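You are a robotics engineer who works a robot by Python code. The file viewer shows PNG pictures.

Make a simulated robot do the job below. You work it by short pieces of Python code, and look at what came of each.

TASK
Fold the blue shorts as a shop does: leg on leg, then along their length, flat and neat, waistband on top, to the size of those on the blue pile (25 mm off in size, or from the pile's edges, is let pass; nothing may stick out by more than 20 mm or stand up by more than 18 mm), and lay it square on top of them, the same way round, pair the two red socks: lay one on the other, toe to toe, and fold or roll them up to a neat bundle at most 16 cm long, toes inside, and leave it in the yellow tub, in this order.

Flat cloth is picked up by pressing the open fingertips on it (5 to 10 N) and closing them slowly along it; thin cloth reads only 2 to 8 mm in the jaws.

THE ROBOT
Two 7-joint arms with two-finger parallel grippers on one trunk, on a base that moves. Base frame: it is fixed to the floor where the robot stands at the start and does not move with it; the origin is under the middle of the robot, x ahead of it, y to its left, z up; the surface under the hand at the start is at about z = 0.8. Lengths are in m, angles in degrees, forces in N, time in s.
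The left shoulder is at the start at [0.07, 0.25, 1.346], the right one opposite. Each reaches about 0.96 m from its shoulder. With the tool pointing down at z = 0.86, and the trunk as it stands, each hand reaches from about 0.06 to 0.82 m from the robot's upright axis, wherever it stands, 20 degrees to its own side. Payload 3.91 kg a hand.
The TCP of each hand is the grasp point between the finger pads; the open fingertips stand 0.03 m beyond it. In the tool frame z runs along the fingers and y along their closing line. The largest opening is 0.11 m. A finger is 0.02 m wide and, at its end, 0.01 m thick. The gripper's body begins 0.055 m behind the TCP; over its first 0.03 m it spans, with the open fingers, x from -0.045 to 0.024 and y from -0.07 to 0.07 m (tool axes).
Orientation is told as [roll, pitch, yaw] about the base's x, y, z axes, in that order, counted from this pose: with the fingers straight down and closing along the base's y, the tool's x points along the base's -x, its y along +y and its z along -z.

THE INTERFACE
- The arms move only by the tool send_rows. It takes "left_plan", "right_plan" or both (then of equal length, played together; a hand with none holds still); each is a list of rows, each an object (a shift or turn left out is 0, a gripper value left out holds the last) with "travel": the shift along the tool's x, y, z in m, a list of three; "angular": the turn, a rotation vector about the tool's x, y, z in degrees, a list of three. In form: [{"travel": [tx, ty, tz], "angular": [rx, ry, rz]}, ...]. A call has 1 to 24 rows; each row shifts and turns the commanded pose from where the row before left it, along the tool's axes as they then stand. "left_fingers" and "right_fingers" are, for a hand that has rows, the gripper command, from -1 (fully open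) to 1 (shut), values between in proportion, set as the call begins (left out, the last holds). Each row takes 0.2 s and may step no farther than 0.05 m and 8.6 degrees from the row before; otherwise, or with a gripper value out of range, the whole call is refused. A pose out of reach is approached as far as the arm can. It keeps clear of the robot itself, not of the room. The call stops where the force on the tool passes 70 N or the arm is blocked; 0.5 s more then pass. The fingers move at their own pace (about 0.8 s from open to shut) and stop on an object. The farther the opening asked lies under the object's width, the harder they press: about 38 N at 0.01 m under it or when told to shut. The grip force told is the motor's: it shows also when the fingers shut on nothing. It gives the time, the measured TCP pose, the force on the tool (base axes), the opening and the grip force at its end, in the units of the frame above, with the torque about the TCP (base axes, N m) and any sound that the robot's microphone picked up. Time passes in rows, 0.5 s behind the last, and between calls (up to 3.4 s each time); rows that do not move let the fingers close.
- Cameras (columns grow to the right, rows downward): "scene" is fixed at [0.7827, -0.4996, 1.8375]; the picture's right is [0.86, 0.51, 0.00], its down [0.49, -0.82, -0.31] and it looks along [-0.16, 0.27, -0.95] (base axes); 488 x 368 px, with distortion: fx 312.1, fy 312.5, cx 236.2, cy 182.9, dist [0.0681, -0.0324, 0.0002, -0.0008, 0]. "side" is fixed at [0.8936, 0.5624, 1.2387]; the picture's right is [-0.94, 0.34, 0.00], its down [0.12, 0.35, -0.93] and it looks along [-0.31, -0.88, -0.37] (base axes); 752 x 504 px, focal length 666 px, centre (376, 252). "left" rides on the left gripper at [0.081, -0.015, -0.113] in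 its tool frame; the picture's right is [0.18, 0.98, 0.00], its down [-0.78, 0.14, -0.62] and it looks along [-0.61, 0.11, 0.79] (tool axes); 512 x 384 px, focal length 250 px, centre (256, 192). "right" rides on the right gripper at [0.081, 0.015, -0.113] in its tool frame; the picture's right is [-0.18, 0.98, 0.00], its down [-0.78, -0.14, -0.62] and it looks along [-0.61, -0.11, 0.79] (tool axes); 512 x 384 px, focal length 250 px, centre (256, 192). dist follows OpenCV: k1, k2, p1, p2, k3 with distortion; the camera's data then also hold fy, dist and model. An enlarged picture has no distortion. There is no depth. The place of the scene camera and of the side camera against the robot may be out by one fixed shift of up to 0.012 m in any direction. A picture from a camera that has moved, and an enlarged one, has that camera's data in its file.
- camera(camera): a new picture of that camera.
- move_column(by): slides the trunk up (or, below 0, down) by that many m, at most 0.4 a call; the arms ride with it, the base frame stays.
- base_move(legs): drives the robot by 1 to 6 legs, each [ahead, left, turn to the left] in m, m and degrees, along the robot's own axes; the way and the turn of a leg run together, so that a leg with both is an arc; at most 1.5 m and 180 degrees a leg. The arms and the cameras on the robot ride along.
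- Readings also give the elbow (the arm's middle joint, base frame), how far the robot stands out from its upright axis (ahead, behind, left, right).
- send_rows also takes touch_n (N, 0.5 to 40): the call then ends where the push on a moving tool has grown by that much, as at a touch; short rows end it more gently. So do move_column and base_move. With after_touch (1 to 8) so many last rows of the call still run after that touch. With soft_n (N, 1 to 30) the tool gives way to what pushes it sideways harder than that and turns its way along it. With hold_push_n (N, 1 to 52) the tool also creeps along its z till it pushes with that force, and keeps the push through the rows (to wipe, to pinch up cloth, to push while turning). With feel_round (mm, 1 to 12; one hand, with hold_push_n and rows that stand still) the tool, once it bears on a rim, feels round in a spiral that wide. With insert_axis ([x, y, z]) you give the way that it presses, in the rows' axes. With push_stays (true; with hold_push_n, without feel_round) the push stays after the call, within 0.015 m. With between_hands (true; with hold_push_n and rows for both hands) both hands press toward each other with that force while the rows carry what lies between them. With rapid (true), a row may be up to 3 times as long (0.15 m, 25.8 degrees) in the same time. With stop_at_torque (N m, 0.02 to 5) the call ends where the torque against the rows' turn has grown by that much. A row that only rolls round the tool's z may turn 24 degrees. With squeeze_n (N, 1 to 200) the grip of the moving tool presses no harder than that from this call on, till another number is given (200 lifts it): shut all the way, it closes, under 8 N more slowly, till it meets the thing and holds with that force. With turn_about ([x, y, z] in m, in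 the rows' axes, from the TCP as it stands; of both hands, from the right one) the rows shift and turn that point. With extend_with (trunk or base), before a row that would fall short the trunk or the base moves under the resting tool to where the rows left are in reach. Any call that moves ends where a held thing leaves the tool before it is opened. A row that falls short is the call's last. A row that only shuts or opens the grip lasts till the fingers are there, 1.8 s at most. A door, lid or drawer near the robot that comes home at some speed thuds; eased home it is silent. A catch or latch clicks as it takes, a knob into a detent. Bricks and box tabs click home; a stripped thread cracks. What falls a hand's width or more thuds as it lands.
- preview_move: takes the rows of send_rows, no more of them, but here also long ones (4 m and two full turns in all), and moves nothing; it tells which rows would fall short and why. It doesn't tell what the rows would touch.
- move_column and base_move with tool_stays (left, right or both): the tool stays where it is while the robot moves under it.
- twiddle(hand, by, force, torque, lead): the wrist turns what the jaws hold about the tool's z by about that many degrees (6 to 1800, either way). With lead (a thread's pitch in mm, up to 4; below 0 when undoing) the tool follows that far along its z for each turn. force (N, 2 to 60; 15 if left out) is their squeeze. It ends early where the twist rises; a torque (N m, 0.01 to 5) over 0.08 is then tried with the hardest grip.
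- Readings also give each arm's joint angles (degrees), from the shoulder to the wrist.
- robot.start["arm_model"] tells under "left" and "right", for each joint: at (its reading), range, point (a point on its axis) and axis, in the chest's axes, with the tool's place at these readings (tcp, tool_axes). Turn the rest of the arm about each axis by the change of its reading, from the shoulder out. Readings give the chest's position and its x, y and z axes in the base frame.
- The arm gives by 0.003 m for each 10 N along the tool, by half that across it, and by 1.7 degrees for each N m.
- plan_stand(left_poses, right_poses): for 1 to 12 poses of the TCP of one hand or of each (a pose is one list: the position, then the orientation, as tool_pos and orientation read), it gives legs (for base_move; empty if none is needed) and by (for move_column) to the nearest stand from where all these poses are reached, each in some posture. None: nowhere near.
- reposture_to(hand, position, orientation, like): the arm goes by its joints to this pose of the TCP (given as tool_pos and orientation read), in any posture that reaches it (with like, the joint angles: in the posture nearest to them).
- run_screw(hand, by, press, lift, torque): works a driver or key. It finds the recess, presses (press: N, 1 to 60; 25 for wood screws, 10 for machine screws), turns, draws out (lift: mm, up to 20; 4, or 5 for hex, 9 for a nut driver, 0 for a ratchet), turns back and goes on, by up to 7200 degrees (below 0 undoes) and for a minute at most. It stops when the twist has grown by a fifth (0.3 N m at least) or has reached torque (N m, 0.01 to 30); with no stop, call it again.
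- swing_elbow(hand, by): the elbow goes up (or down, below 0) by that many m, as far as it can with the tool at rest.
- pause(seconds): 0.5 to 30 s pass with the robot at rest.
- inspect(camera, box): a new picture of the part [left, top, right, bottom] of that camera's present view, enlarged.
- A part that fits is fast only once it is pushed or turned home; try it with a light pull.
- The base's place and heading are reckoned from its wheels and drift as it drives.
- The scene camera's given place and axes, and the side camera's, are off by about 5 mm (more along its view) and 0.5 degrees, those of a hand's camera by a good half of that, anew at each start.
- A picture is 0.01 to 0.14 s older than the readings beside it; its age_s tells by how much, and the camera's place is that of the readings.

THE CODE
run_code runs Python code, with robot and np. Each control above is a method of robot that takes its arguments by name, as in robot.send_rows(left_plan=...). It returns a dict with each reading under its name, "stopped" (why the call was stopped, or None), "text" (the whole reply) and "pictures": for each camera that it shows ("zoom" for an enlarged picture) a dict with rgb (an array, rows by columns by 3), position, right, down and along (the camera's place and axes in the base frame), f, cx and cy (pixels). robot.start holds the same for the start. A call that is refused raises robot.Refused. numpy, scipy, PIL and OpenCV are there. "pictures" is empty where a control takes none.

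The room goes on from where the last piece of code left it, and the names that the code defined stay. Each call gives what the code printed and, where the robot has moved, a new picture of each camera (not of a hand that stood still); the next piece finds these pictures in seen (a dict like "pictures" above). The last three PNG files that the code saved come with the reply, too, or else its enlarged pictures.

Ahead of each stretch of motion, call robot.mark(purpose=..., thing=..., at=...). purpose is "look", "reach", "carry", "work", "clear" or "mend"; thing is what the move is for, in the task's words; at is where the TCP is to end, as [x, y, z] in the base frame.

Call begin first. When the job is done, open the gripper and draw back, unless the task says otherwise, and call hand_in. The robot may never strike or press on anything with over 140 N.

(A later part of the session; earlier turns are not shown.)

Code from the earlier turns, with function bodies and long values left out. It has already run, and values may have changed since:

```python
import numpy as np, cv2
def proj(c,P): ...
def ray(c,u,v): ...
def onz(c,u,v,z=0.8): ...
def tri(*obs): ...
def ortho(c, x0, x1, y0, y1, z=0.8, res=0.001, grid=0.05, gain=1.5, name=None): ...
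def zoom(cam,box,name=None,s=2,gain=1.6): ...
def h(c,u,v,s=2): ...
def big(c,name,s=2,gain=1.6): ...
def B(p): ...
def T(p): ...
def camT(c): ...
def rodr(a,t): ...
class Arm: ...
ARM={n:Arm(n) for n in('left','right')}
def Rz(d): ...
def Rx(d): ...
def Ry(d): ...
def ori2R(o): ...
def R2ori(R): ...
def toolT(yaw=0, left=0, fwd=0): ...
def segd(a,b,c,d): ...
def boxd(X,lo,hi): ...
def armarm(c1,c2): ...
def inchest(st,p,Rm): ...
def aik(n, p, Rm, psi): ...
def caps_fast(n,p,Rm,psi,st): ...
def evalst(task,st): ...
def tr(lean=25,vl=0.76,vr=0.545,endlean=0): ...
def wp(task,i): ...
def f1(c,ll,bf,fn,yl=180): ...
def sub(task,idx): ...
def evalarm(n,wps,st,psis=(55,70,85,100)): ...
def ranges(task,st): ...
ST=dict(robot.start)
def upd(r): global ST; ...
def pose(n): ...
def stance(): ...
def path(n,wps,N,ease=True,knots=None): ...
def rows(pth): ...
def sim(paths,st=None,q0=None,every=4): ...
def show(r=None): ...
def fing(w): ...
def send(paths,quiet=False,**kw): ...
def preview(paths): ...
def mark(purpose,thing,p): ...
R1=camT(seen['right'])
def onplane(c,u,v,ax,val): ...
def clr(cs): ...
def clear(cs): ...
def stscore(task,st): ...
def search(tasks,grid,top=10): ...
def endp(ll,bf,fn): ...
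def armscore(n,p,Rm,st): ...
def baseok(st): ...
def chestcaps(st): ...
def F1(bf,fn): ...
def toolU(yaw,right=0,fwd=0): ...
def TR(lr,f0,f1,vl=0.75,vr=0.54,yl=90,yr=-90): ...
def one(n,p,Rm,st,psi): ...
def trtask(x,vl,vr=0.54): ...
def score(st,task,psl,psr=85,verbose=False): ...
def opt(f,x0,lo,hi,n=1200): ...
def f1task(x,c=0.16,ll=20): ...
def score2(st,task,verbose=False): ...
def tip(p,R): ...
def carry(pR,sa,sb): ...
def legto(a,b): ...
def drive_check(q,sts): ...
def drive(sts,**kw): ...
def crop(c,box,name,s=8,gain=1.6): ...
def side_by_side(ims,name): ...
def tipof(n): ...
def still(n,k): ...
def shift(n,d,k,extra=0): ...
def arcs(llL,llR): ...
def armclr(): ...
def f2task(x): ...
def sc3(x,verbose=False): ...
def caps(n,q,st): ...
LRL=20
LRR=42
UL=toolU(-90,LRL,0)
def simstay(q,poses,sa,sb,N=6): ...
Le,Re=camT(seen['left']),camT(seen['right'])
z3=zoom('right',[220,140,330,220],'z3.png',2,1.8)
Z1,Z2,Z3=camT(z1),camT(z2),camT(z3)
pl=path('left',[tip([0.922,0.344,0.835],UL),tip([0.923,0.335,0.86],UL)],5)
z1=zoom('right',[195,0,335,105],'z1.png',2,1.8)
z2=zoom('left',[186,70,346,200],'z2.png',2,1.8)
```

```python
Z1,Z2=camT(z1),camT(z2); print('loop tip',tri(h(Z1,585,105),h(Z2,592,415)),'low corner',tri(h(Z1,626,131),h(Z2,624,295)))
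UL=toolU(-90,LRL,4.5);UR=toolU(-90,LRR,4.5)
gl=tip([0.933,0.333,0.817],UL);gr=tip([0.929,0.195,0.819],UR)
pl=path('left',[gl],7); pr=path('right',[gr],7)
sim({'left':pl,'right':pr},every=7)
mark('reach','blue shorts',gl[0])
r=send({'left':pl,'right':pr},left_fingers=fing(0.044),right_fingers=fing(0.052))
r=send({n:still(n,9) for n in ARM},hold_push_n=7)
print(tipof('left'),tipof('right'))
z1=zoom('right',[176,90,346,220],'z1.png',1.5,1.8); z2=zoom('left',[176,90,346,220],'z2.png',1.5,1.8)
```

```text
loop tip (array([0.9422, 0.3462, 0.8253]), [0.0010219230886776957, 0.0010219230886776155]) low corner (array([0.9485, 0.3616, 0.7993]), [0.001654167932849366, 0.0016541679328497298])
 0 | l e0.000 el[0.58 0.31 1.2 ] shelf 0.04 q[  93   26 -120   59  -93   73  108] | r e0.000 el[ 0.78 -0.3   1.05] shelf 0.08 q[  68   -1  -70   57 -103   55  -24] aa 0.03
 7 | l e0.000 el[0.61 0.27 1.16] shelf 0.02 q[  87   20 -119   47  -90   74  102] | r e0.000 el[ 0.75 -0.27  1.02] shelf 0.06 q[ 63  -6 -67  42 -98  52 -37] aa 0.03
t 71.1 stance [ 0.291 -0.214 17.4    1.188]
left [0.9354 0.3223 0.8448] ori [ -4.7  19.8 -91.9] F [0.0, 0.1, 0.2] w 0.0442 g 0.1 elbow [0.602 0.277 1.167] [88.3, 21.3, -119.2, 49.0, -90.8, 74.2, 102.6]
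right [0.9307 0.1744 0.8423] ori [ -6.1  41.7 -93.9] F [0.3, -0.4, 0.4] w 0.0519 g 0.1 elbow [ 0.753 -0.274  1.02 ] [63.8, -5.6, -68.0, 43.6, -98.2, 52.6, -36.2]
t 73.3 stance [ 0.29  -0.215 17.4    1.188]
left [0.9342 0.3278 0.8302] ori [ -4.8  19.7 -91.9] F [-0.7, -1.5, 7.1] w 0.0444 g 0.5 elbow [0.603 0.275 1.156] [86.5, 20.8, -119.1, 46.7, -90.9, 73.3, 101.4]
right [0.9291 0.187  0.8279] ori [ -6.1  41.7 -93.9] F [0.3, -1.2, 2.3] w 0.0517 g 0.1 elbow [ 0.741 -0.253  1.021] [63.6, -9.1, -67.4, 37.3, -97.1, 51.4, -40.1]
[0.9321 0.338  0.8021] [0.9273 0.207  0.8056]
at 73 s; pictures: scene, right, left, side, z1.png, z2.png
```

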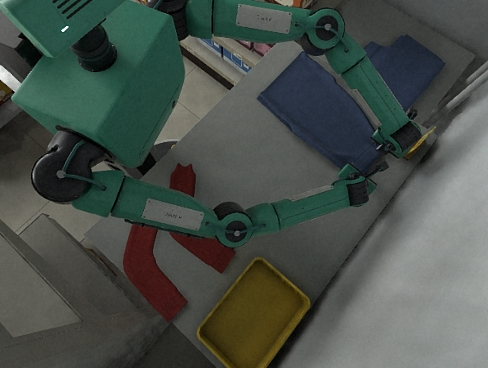

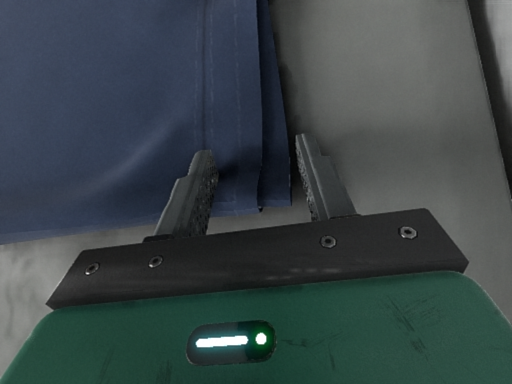

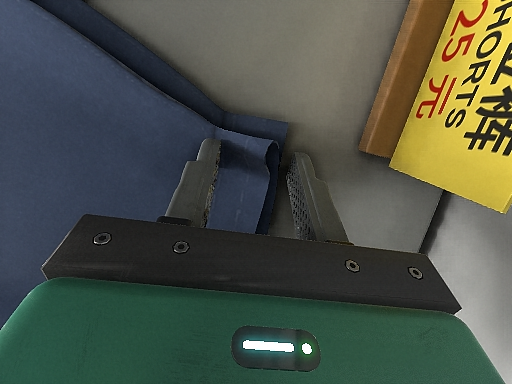

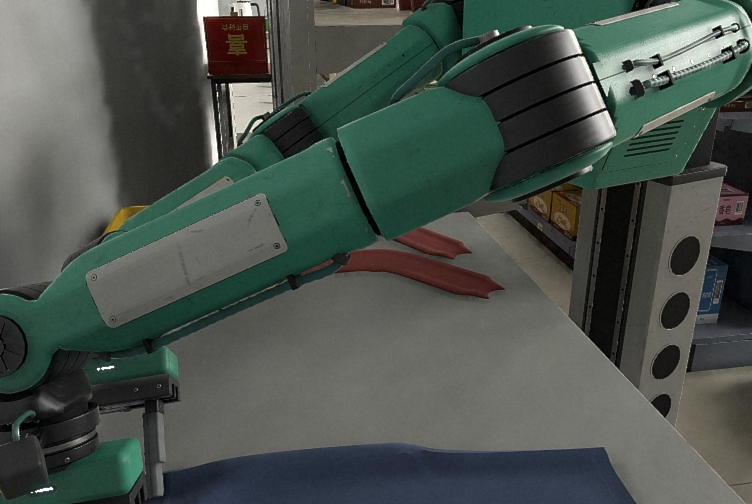

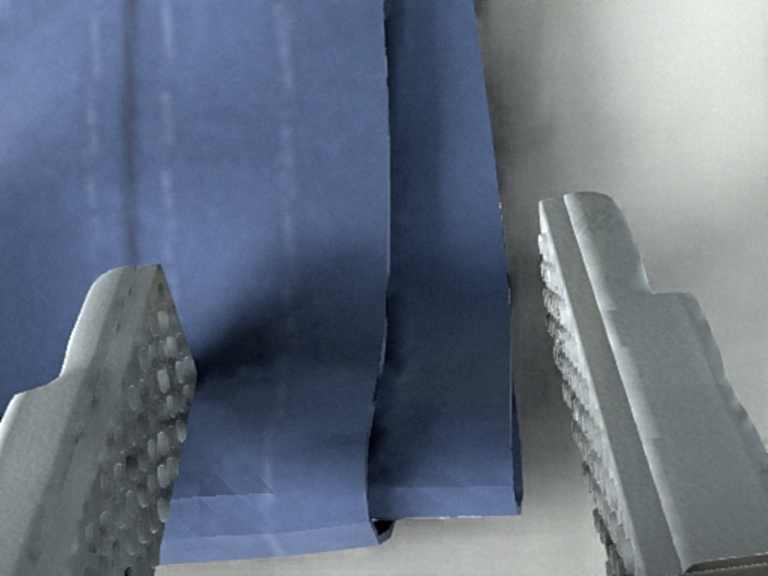

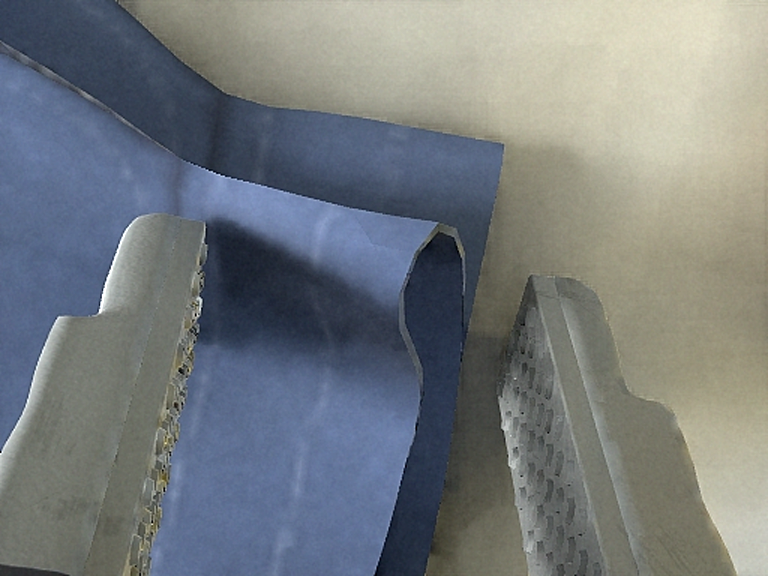

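```python
mark('work','blue shorts',pose('left')[0]+[-0.016,0,0])
r=send({n:still(n,4) for n in ARM},hold_push_n=7); print(tipof('left'),tipof('right'))
r=send({'left':shift('left',[-0.015,0,0],5,2),'right':shift('right',[-0.018,0,0],5,2)},hold_push_n=6,squeeze_n=7.5,left_fingers=1,right_fingers=1)
r=send({n:still(n,2) for n in ARM},hold_push_n=4,squeeze_n=18,left_fingers=1,right_fingers=1)
print(tipof('left'),tipof('right'))
z1=zoom('right',[176,90,346,220],'z1.png',1.5,1.8); z2=zoom('left',[176,90,346,220],'z2.png',1.5,1.8)
```

```text
t 74.3 stance [ 0.29  -0.216 17.4    1.188]
left [0.9341 0.3278 0.8303] ori [ -4.8  19.7 -91.9] F [-0.4, -1.3, 6.1] w 0.0442 g 0.4 elbow [0.603 0.275 1.156] [86.5, 20.8, -119.1, 46.7, -90.9, 73.2, 101.4]
right [0.929  0.1879 0.8271] ori [ -6.4  41.8 -94. ] F [0.1, -1.9, 4.9] w 0.0519 g 0.6 elbow [ 0.74  -0.25   1.022] [63.7, -9.5, -67.2, 36.5, -96.8, 51.4, -40.7]
[0.932  0.3379 0.8022] [0.927  0.2079 0.8049]
t 76.6 stance [ 0.289 -0.216 17.4    1.188]
left [0.9185 0.3277 0.8312] ori [ -5.1  20.  -91.9] F [-1.0, 1.4, 7.1] w 0.0147 g 3.3 elbow [0.593 0.288 1.163] [87.7, 23.2, -119.8, 51.9, -91.9, 73.3, 104.2]
right [0.9109 0.19   0.828 ] ori [ -6.3  42.2 -94. ] F [-0.4, -0.7, 8.2] w 0.022 g 4.0 elbow [ 0.742 -0.261  1.013] [62.5, -7.7, -68.9, 42.3, -98.8, 50.4, -35.8]
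t 77.6 stance [ 0.29  -0.216 17.4    1.188]
left [0.9185 0.3273 0.8323] ori [ -4.9  20.1 -91.8] F [0.3, -0.6, 6.2] w 0.0077 g 22.9 elbow [0.592 0.289 1.165] [87.9, 23.5, -119.8, 52.6, -92.1, 73.2, 104.8]
right [0.9118 0.1899 0.8295] ori [ -6.4  42.4 -94.3] F [2.4, 2.0, 10.6] w 0.0086 g 14.0 elbow [ 0.743 -0.264  1.013] [62.5, -7.4, -68.9, 42.8, -98.8, 50.2, -35.4]
[0.9163 0.3377 0.8042] [0.91   0.2102 0.8075]
at 78 s; pictures: scene, right, left, side, z1.png, z2.png
```

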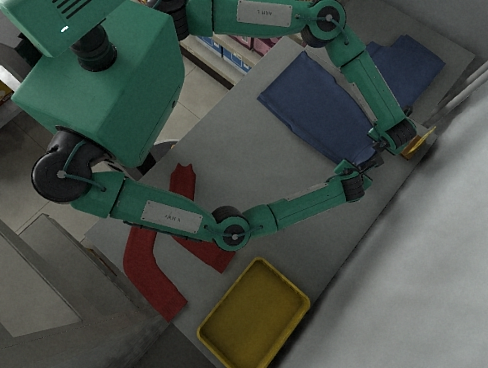

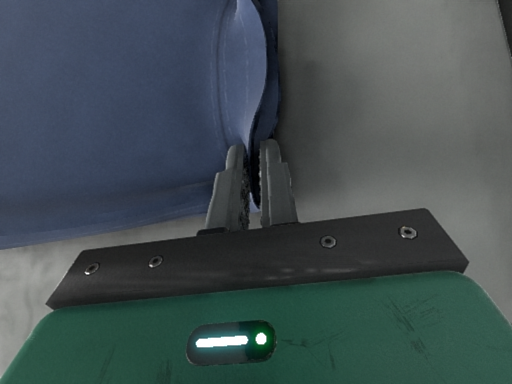

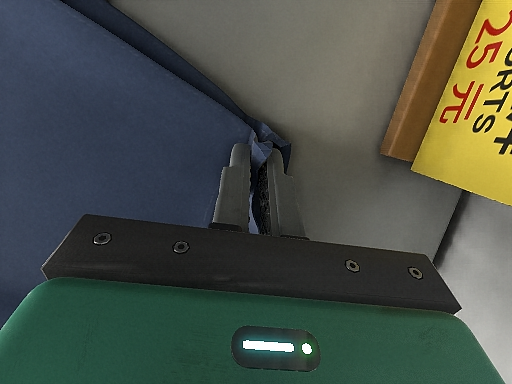

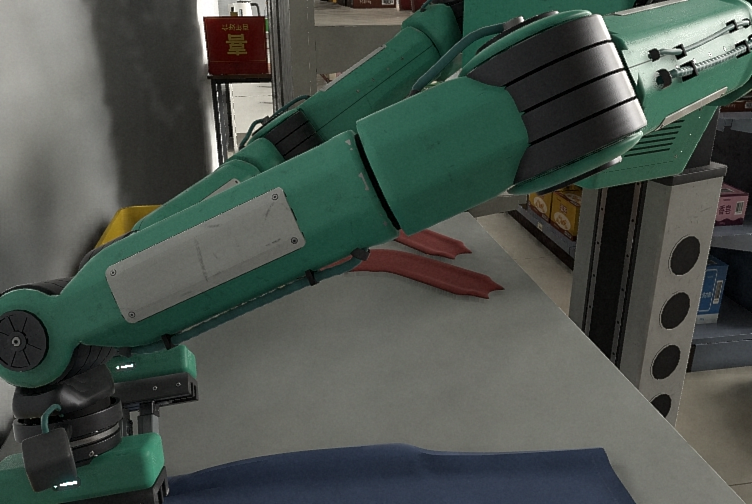

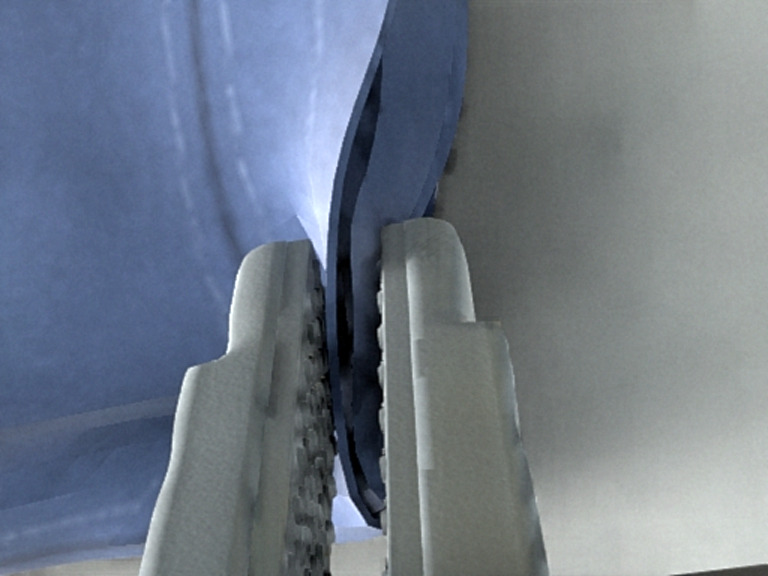

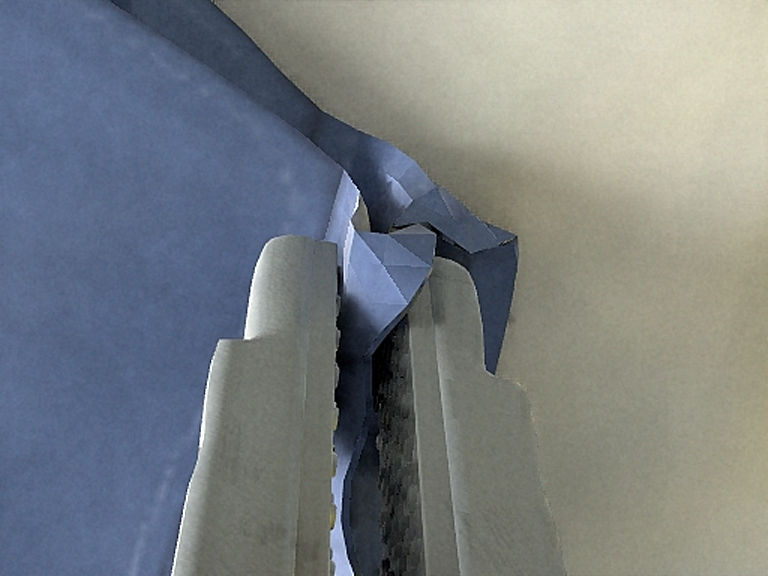

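```python
VL,VR=0.3377,0.2102
def both(u,z,f,N,dv=0,du=0.0,via=None,yaw=0,**k):
    o={}
    for n,v,lr,uo in(('left',VL,LRL,0.003+du),('right',VR,LRR,-0.003-du)):
        w=[tip([uu+uo,v+dd,zz+(0.003 if n=='right' else 0)],Rz(yy)@toolU(-90,lr,ff)) for uu,zz,ff,dd,yy in (via or [])+[(u,z,f,dv,yaw)]]
        o[n]=path(n,w,N,**k)
    return o
mark('work','blue shorts',[0.43,0.33,0.86])
r=send(both(0.885,0.858,2,7,via=[(0.908,0.825,4,0,0)]))
z1=zoom('right',[156,0,366,220],'z1.png',2,1.8); z2=zoom('left',[166,60,376,220],'z2.png',2,1.8); z3=zoom('scene',[320,110,420,200],'z3.png',2,1.8)
```

```text
t 79.7 stance [ 0.291 -0.214 17.4    1.188]
left [0.8895 0.328  0.8828] ori [ -2.3  19.6 -91.1] F [-0.2, -0.5, -0.4] w 0.0066 g 18.3 elbow [0.556 0.33  1.208] [94.8, 31.3, -119.8, 67.6, -94.2, 74.6, 110.7]
right [0.8821 0.1901 0.8783] ori [ -2.5  41.1 -91.6] F [0.6, 0.3, 0.0] w 0.0057 g 16.6 elbow [ 0.762 -0.289  1.027] [65.3, -3.1, -72.8, 57.5, -105.4, 52.3, -20.7]
at 80 s; pictures: scene, right, left, side, z1.png, z2.png, z3.png
```

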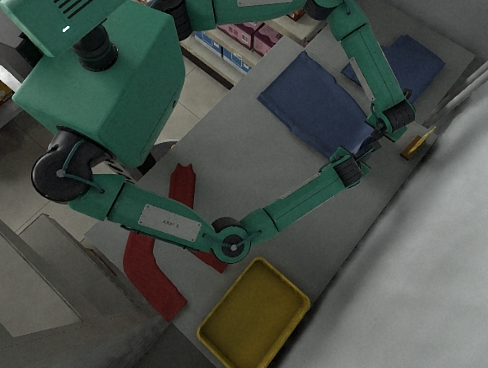

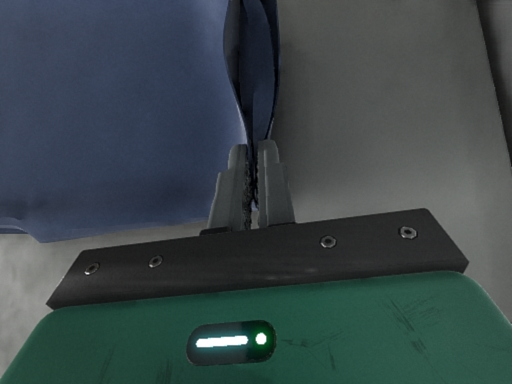

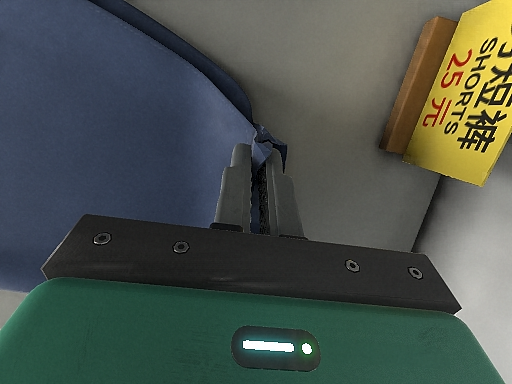

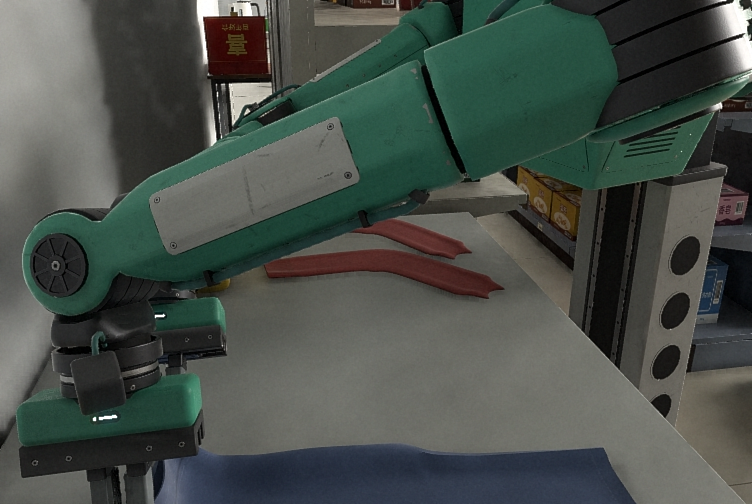

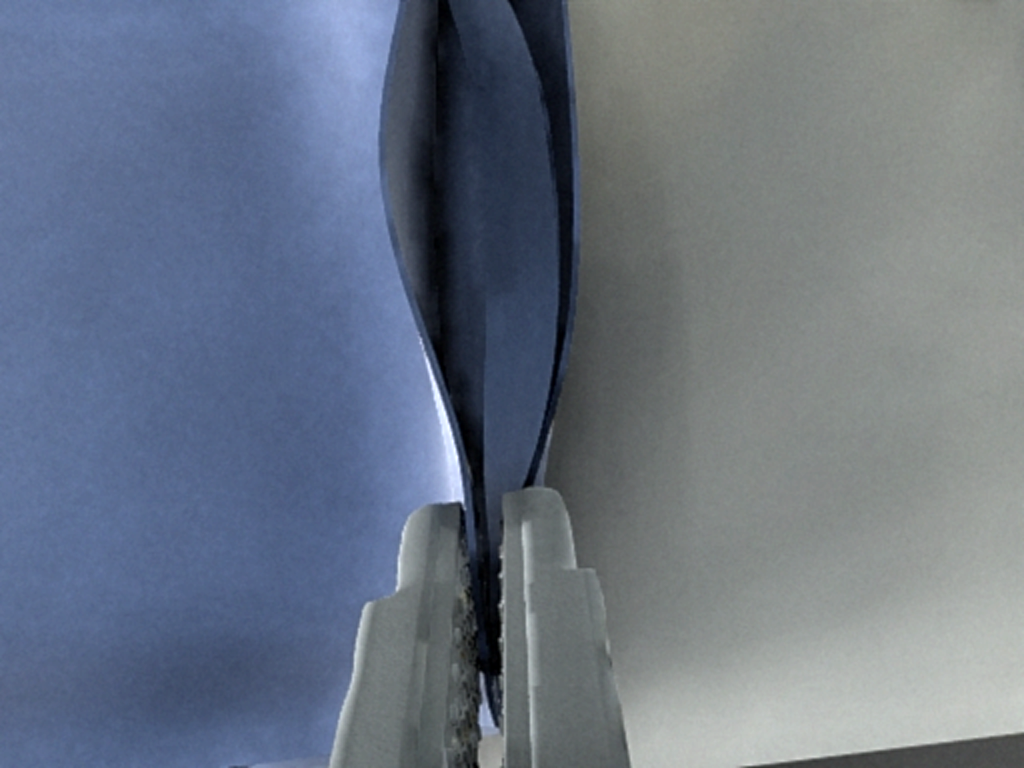

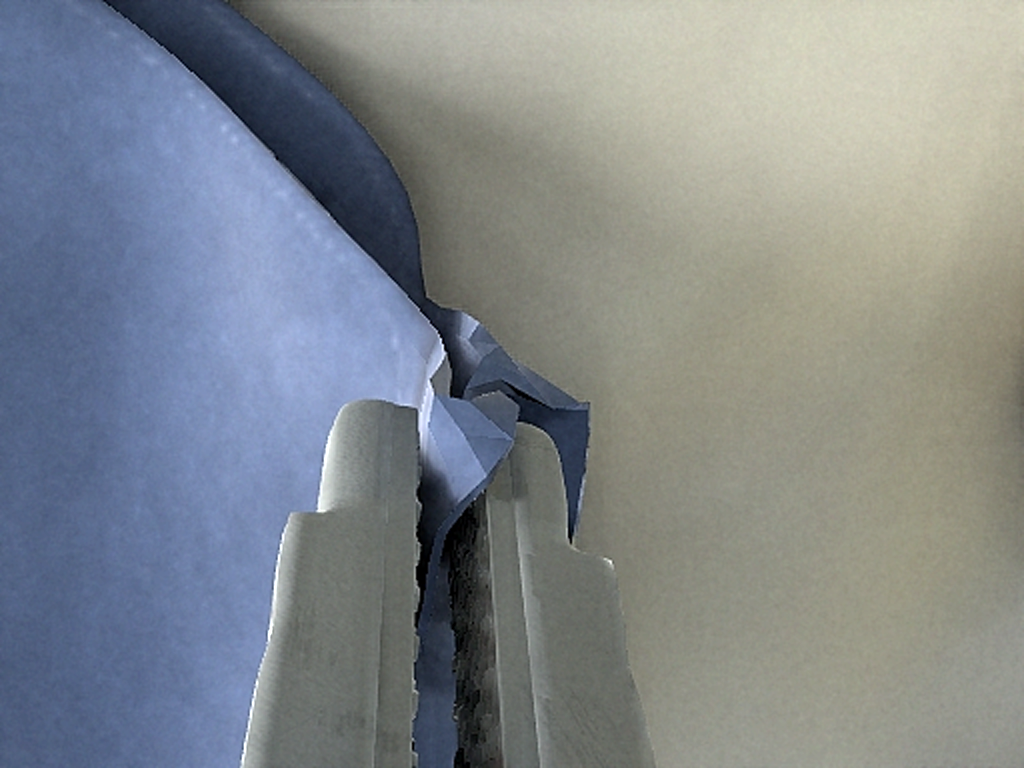

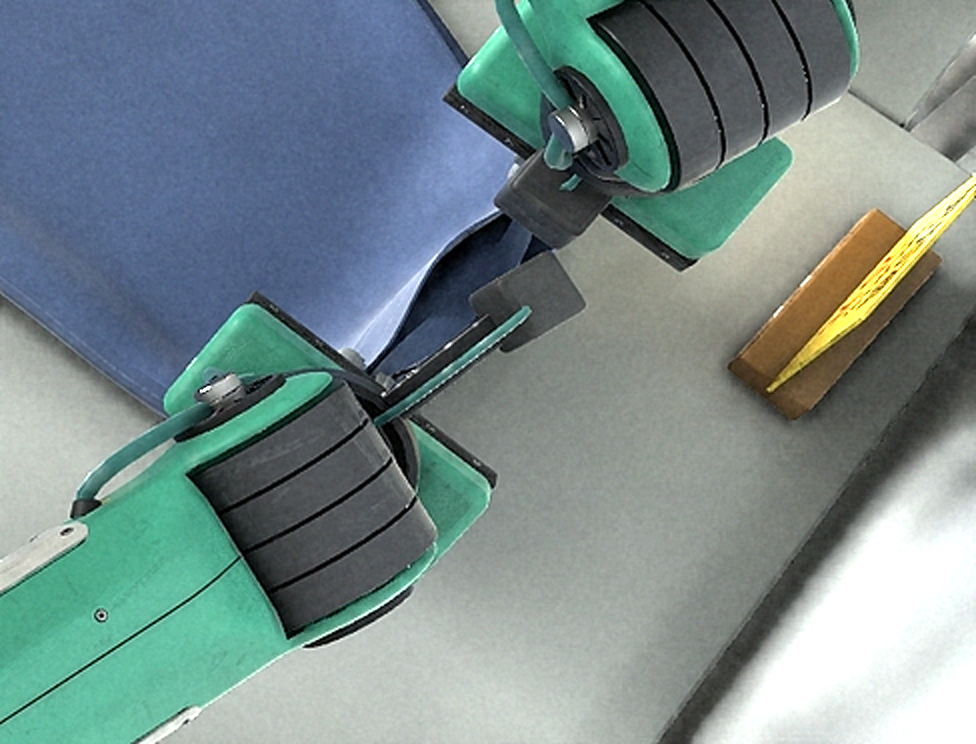

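```python
print([np.round(onplane(R1,*px,1,-0.59),3) for px in [(86,26),(20,37),(112,33)]])
p=both(0.785,0.94,0,10,du=0.0033,yaw=-3)
q=sim(p,every=5)
b=T([*ST['robot x, y, heading'][:2],0]); s=stance()
H=np.array([0.785,(VL+VR)/2,0]); nb=H+[-0.235,0,0]-Rz(6)@(H-b); A3=(nb[0],nb[1],s[2]+6,s[3]); print(A3)
drive_check(q,[s,A3])
r=send(p); armclr()
```

```text
[array([ 0.229, -0.59 ,  0.157]), array([ 0.229, -0.59 ,  0.438]), array([ 0.262, -0.59 ,  0.014])]
 0 | l e0.000 el[0.56 0.33 1.2 ] shelf 0.05 q[  94   30 -120   66  -94   74  110] | r e0.000 el[ 0.76 -0.28  1.03] shelf 0.09 q[  65   -3  -73   57 -105   52  -22] aa 0.02
 5 | l e0.000 el[0.51 0.37 1.24] shelf 0.11 q[ 101   39 -121   82  -96   76  115] | r e0.000 el[ 0.77 -0.3   1.04] shelf 0.09 q[  67    0  -75   71 -113   54   -5] aa 0.02
10 | l e0.000 el[0.46 0.39 1.26] shelf 0.09 q[ 107   46 -121   94  -98   79  117] | r e0.000 el[ 0.78 -0.3   1.05] shelf 0.09 q[  69    0  -76   82 -119   58    9] aa 0.02
(np.float64(0.10544337073474103), np.float64(-0.2656179869587524), np.float64(23.4), np.float64(1.1879))
[ 0.29 -0.21 17.4   1.19] True [('left', array([0.46, 0.39, 1.26]), np.float64(0.093), 'B1'), ('right', array([ 0.78, -0.3 ,  1.05]), np.float64(0.093), 'Rshelf')]
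[ 0.24 -0.23 18.9   1.19] True [('left', array([0.4 , 0.39, 1.26]), np.float64(0.1), 'B1'), ('right', array([ 0.74, -0.3 ,  1.05]), np.float64(0.084), 'Rshelf')]
[ 0.2  -0.24 20.4   1.19] True [('left', array([0.34, 0.38, 1.26]), np.float64(0.107), 'B1'), ('right', array([ 0.69, -0.3 ,  1.05]), np.float64(0.075), 'Rshelf')]
[ 0.15 -0.25 21.9   1.19] True [('left', array([0.27, 0.37, 1.26]), np.float64(0.115), 'B1'), ('right', array([ 0.65, -0.3 ,  1.05]), np.float64(0.066), 'Rshelf')]
[ 0.11 -0.27 23.4   1.19] False [('left', array([0.21, 0.36, 1.26]), np.float64(0.123), 'B1'), ('right', array([ 0.6 , -0.3 ,  1.05]), np.float64(0.058), 'Rshelf')]
t 82.0 stance [ 0.29  -0.214 17.4    1.188]
left [0.7902 0.327  0.9679] ori [ -0.1  20.2 -92.7] F [0.0, -0.8, -1.0] w 0.0066 g 18.4 elbow [0.457 0.391 1.265] [107.7, 47.0, -121.4, 94.9, -98.1, 79.8, 117.7]
right [0.7774 0.1896 0.9646] ori [  0.1  42.3 -92.9] F [0.8, 0.5, -0.6] w 0.0057 g 16.1 elbow [ 0.78  -0.307  1.049] [68.9, 0.2, -75.7, 82.7, -119.6, 58.4, 9.1]
left (np.float64(0.09259487790616856), 'B1')
right (np.float64(0.09401930161146654), 'Rshelf')
at 82 s; pictures: scene, right, left, side
```

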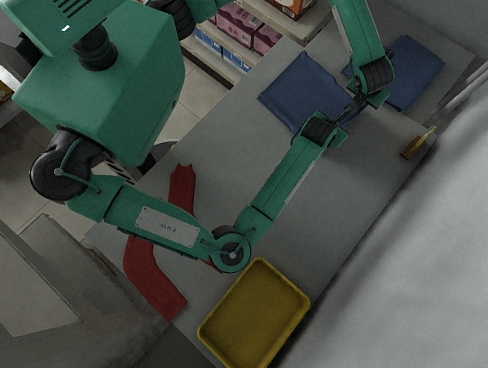

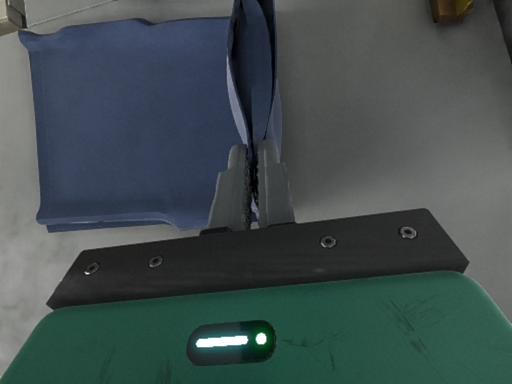

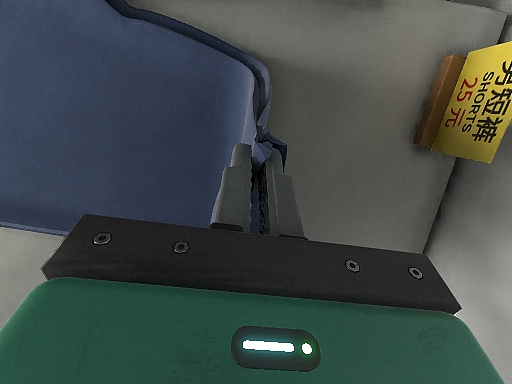

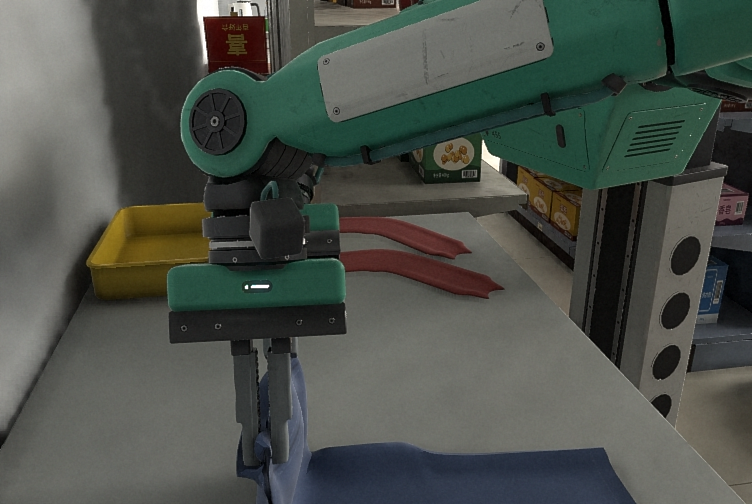

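```python
r=drive([A3[:3]]); armclr(); print(tipof('left'),tipof('right'))
z1=zoom('scene',[240,30,400,190]); ortho(camT(z1),0.32,0.92,0.1,0.6,z=0.808,res=0.0007,name='o.png',gain=1.8);
```

```text
legs [[-0.187, 0.017, 6.0]]
t 84.1 stance [ 0.106 -0.263 23.3    1.188]
left [0.5452 0.3279 0.9689] ori [  0.3  20.  -86.5] F [0.3, 0.0, -0.7] w 0.0066 g 18.8 elbow [0.207 0.357 1.265] [107.8, 47.2, -121.3, 95.1, -98.2, 79.6, 117.7]
right [0.547  0.1896 0.9656] ori [  0.2  42.3 -86.8] F [0.7, 0.5, -0.1] w 0.0057 g 16.4 elbow [ 0.604 -0.304  1.049] [68.9, 0.2, -75.8, 82.7, -119.7, 58.4, 9.2]
left (np.float64(0.12105935459895249), 'B1')
right (np.float64(0.05986118404400281), 'Rshelf')
[0.5448 0.3381 0.9407] [0.546  0.2097 0.9434]
at 84 s; pictures: scene, right, left, side, o.png
```

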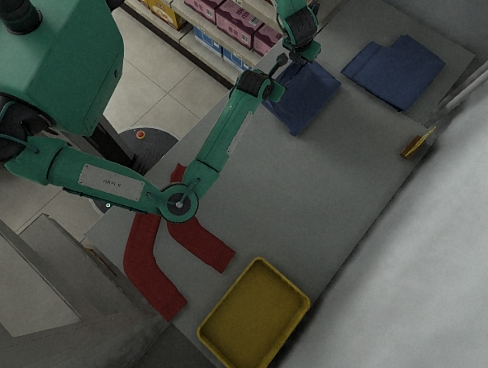

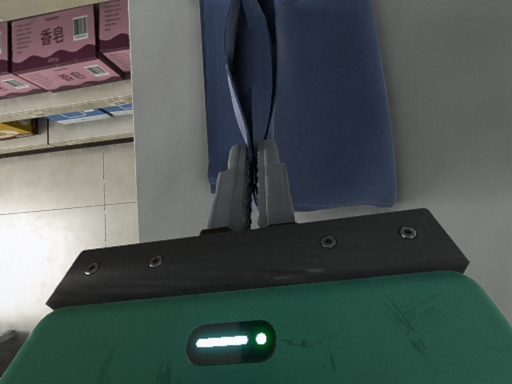

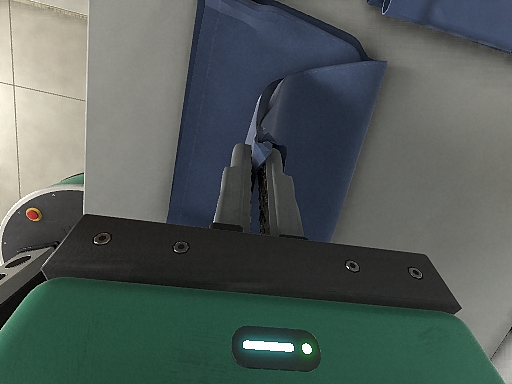

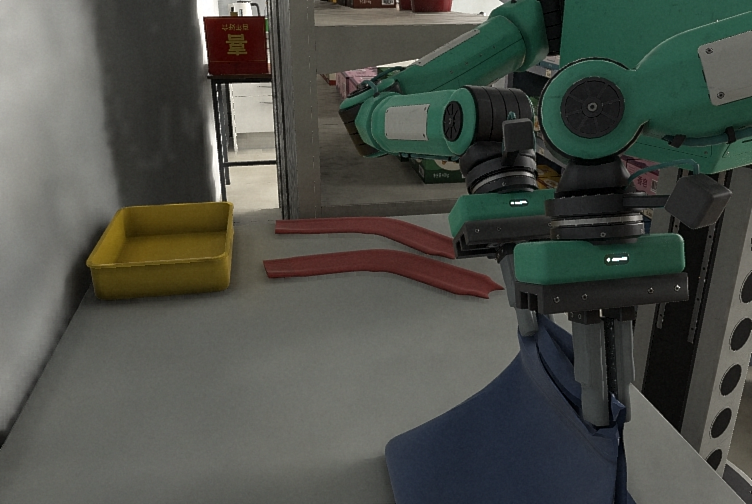

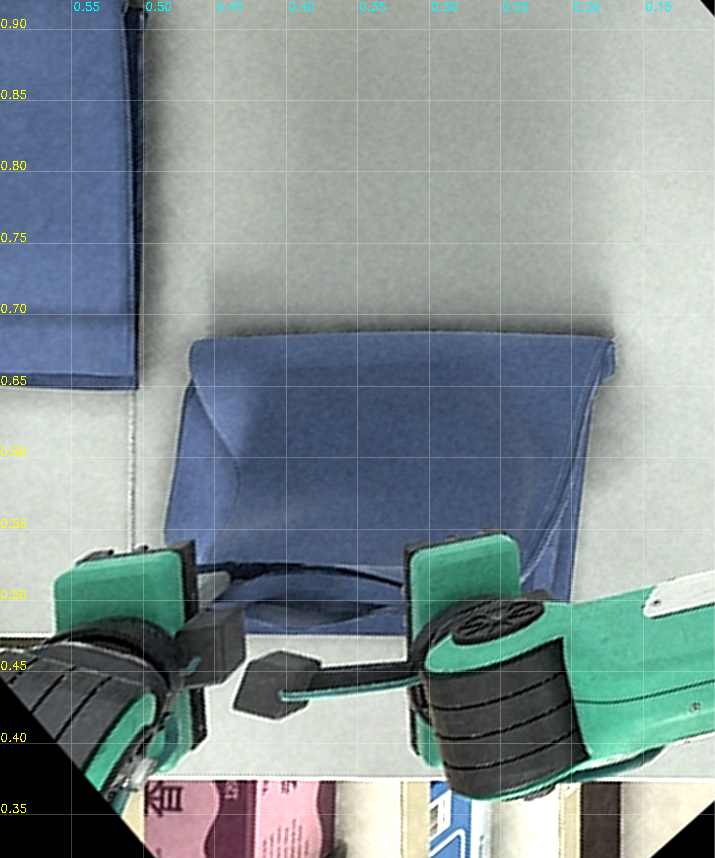

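```python
p=both(0.43,0.835,-20,14)
q=sim(p,every=4); print(clr(caps('left',q['left'],stance())))
r=send(p); armclr(); print(tipof('left'),tipof('right'),ST['stands out'])
z1=zoom('scene',[240,30,400,190]); ortho(camT(z1),0.32,0.92,0.1,0.6,z=0.815,res=0.0007,name='o.png',gain=1.8);
```

```text
0 | l e0.000 el[0.21 0.36 1.26] shelf 0.12 q[ 107   47 -121   94  -98   79  118] | r e0.000 el[ 0.6  -0.3   1.05] shelf 0.06 q[  69    0  -76   82 -119   58    9] aa 0.02
 4 | l e0.000 el[0.17 0.38 1.25] shelf 0.10 q[ 106   53 -123  102 -105   74  122] | r e0.000 el[ 0.59 -0.3   1.04] shelf 0.06 q[  67   -1  -80   86 -129   58   16] aa 0.02
 8 | l e0.000 el[0.12 0.39 1.23] shelf 0.08 q[ 104   60 -125  111 -116   67  129] | r e0.000 el[ 0.58 -0.28  1.02] shelf 0.06 q[  64   -3  -85   89 -143   60   24] aa 0.02
12 | l e0.000 el[0.08 0.39 1.21] shelf 0.07 q[ 101   68 -128  117 -129   61  135] | r e0.000 el[ 0.55 -0.27  1.  ] shelf 0.06 q[  61   -7  -91   90 -155   64   30] aa 0.02
14 | l e0.000 el[0.06 0.39 1.2 ] shelf 0.06 q[ 100   70 -128  118 -133   59  137] | r e0.000 el[ 0.55 -0.26  0.99] shelf 0.06 q[  60   -8  -92   90 -158   65   31] aa 0.02
(np.float64(0.06282693388655207), 'B1')
t 87.4 stance [ 0.105 -0.263 23.2    1.189]
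left [0.4245 0.3279 0.8609] ori [ 21.1  18.9 -82.9] F [-0.2, -0.1, 0.0] w 0.0064 g 17.6 elbow [0.055 0.391 1.193] [95.7, 71.0, -123.2, 118.7, -134.0, 60.5, 135.0]
right [0.4203 0.1905 0.8588] ori [ 25.9  38.8 -73. ] F [1.8, 0.8, -0.2] w 0.0057 g 16.7 elbow [ 0.547 -0.265  0.989] [59.5, -8.0, -92.0, 89.9, -158.4, 65.6, 31.2]
left (np.float64(0.05949103533810314), 'B1')
right (np.float64(0.060077268756694446), 'Rshelf')
[0.4341 0.3383 0.8344] [0.4279 0.2105 0.8378] [0.56, 0.29, 0.71, 0.31]
at 88 s; pictures: scene, right, left, side, o.png
```

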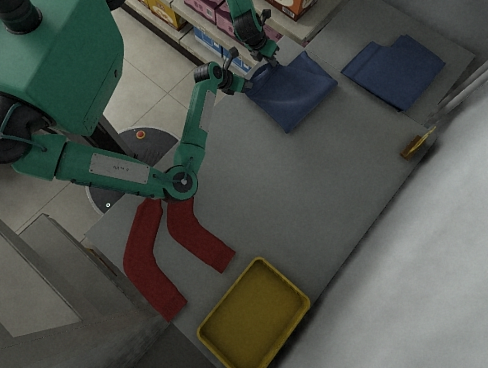

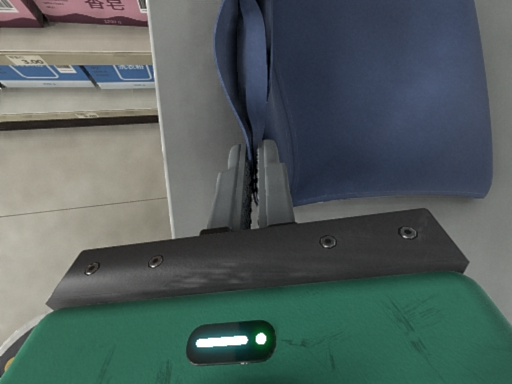

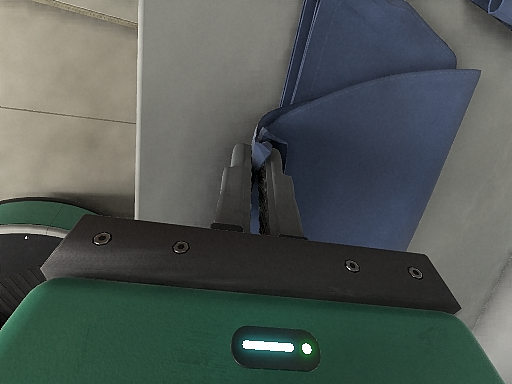

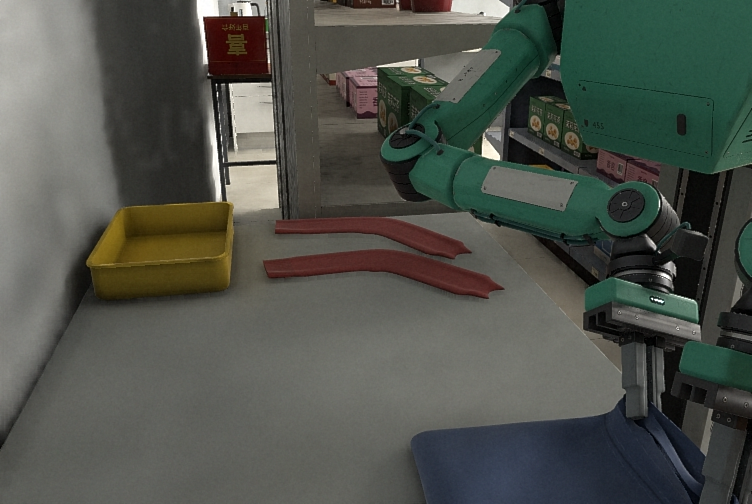

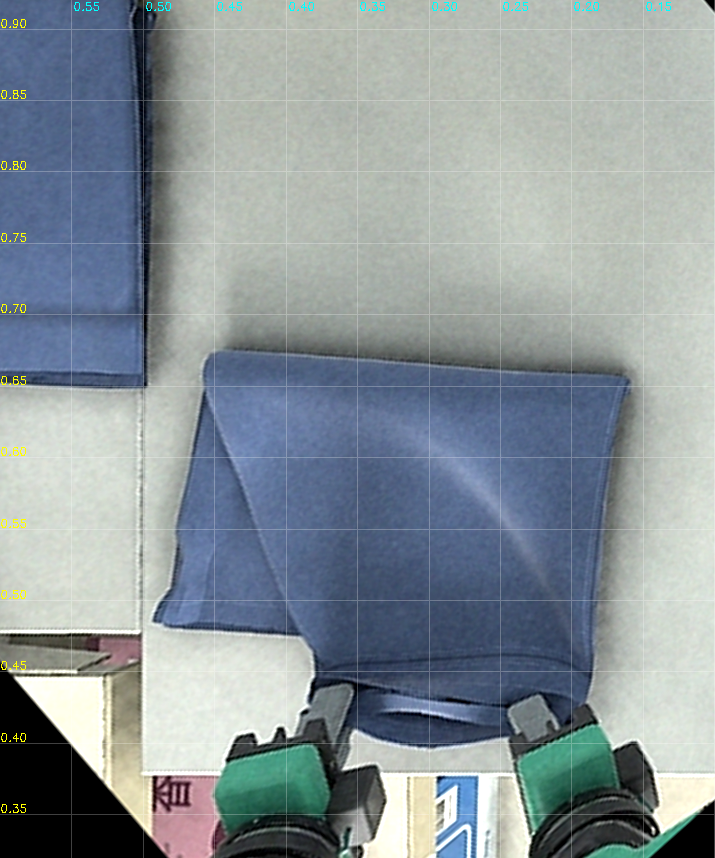

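```python
p=both(0.372,0.819,-3,11,via=[(0.419,0.827,-15,0,0)],ease=False,knots=[0,0.4,1])
q=sim(p,every=11)
mark('work','blue shorts',p['left'][-1][0])
r=send(p,left_fingers=fing(0.04),right_fingers=fing(0.04)); armclr()
z1=zoom('right',[146,0,366,220],'z1.png',2,1.8); z2=zoom('left',[166,40,376,220],'z2.png',2,1.8)
z3=zoom('scene',[220,30,380,170]); ortho(camT(z3),0.32,0.75,0.1,0.6,z=0.815,res=0.0006,name='o.png',gain=1.8);
```

```text
0 | l e0.000 el[0.06 0.4  1.19] shelf 0.06 q[  95   70 -123  118 -134   60  135] | r e0.000 el[ 0.55 -0.26  0.99] shelf 0.06 q[  59   -8  -92   90 -158   65   31] aa 0.02
11 | l e0.000 el[0.06 0.4  1.2 ] shelf 0.06 q[  97   70 -126  118 -122   71  126] | r e0.000 el[ 0.53 -0.27  0.96] shelf 0.06 q[  54   -8  -89   90 -150   61   33] aa 0.02
t 90.5 stance [ 0.105 -0.263 23.2    1.189]
left [0.3737 0.3268 0.8472] ori [  3.1  19.9 -89.1] F [0.1, 0.0, 0.1] w 0.0403 g 0.0 elbow [0.055 0.391 1.189] [94.0, 70.9, -121.8, 118.4, -123.1, 72.6, 124.4]
right [0.368  0.1897 0.8438] ori [  4.2  42.2 -87.3] F [0.5, -0.1, 0.3] w 0.0398 g 0.1 elbow [ 0.526 -0.27   0.957] [53.7, -8.5, -88.6, 90.1, -151.0, 61.2, 33.6]
left (np.float64(0.05882239681510411), 'B1')
right (np.float64(0.059828650145882234), 'Rshelf')
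at 91 s; pictures: scene, right, left, side, z1.png, z2.png, o.png
```

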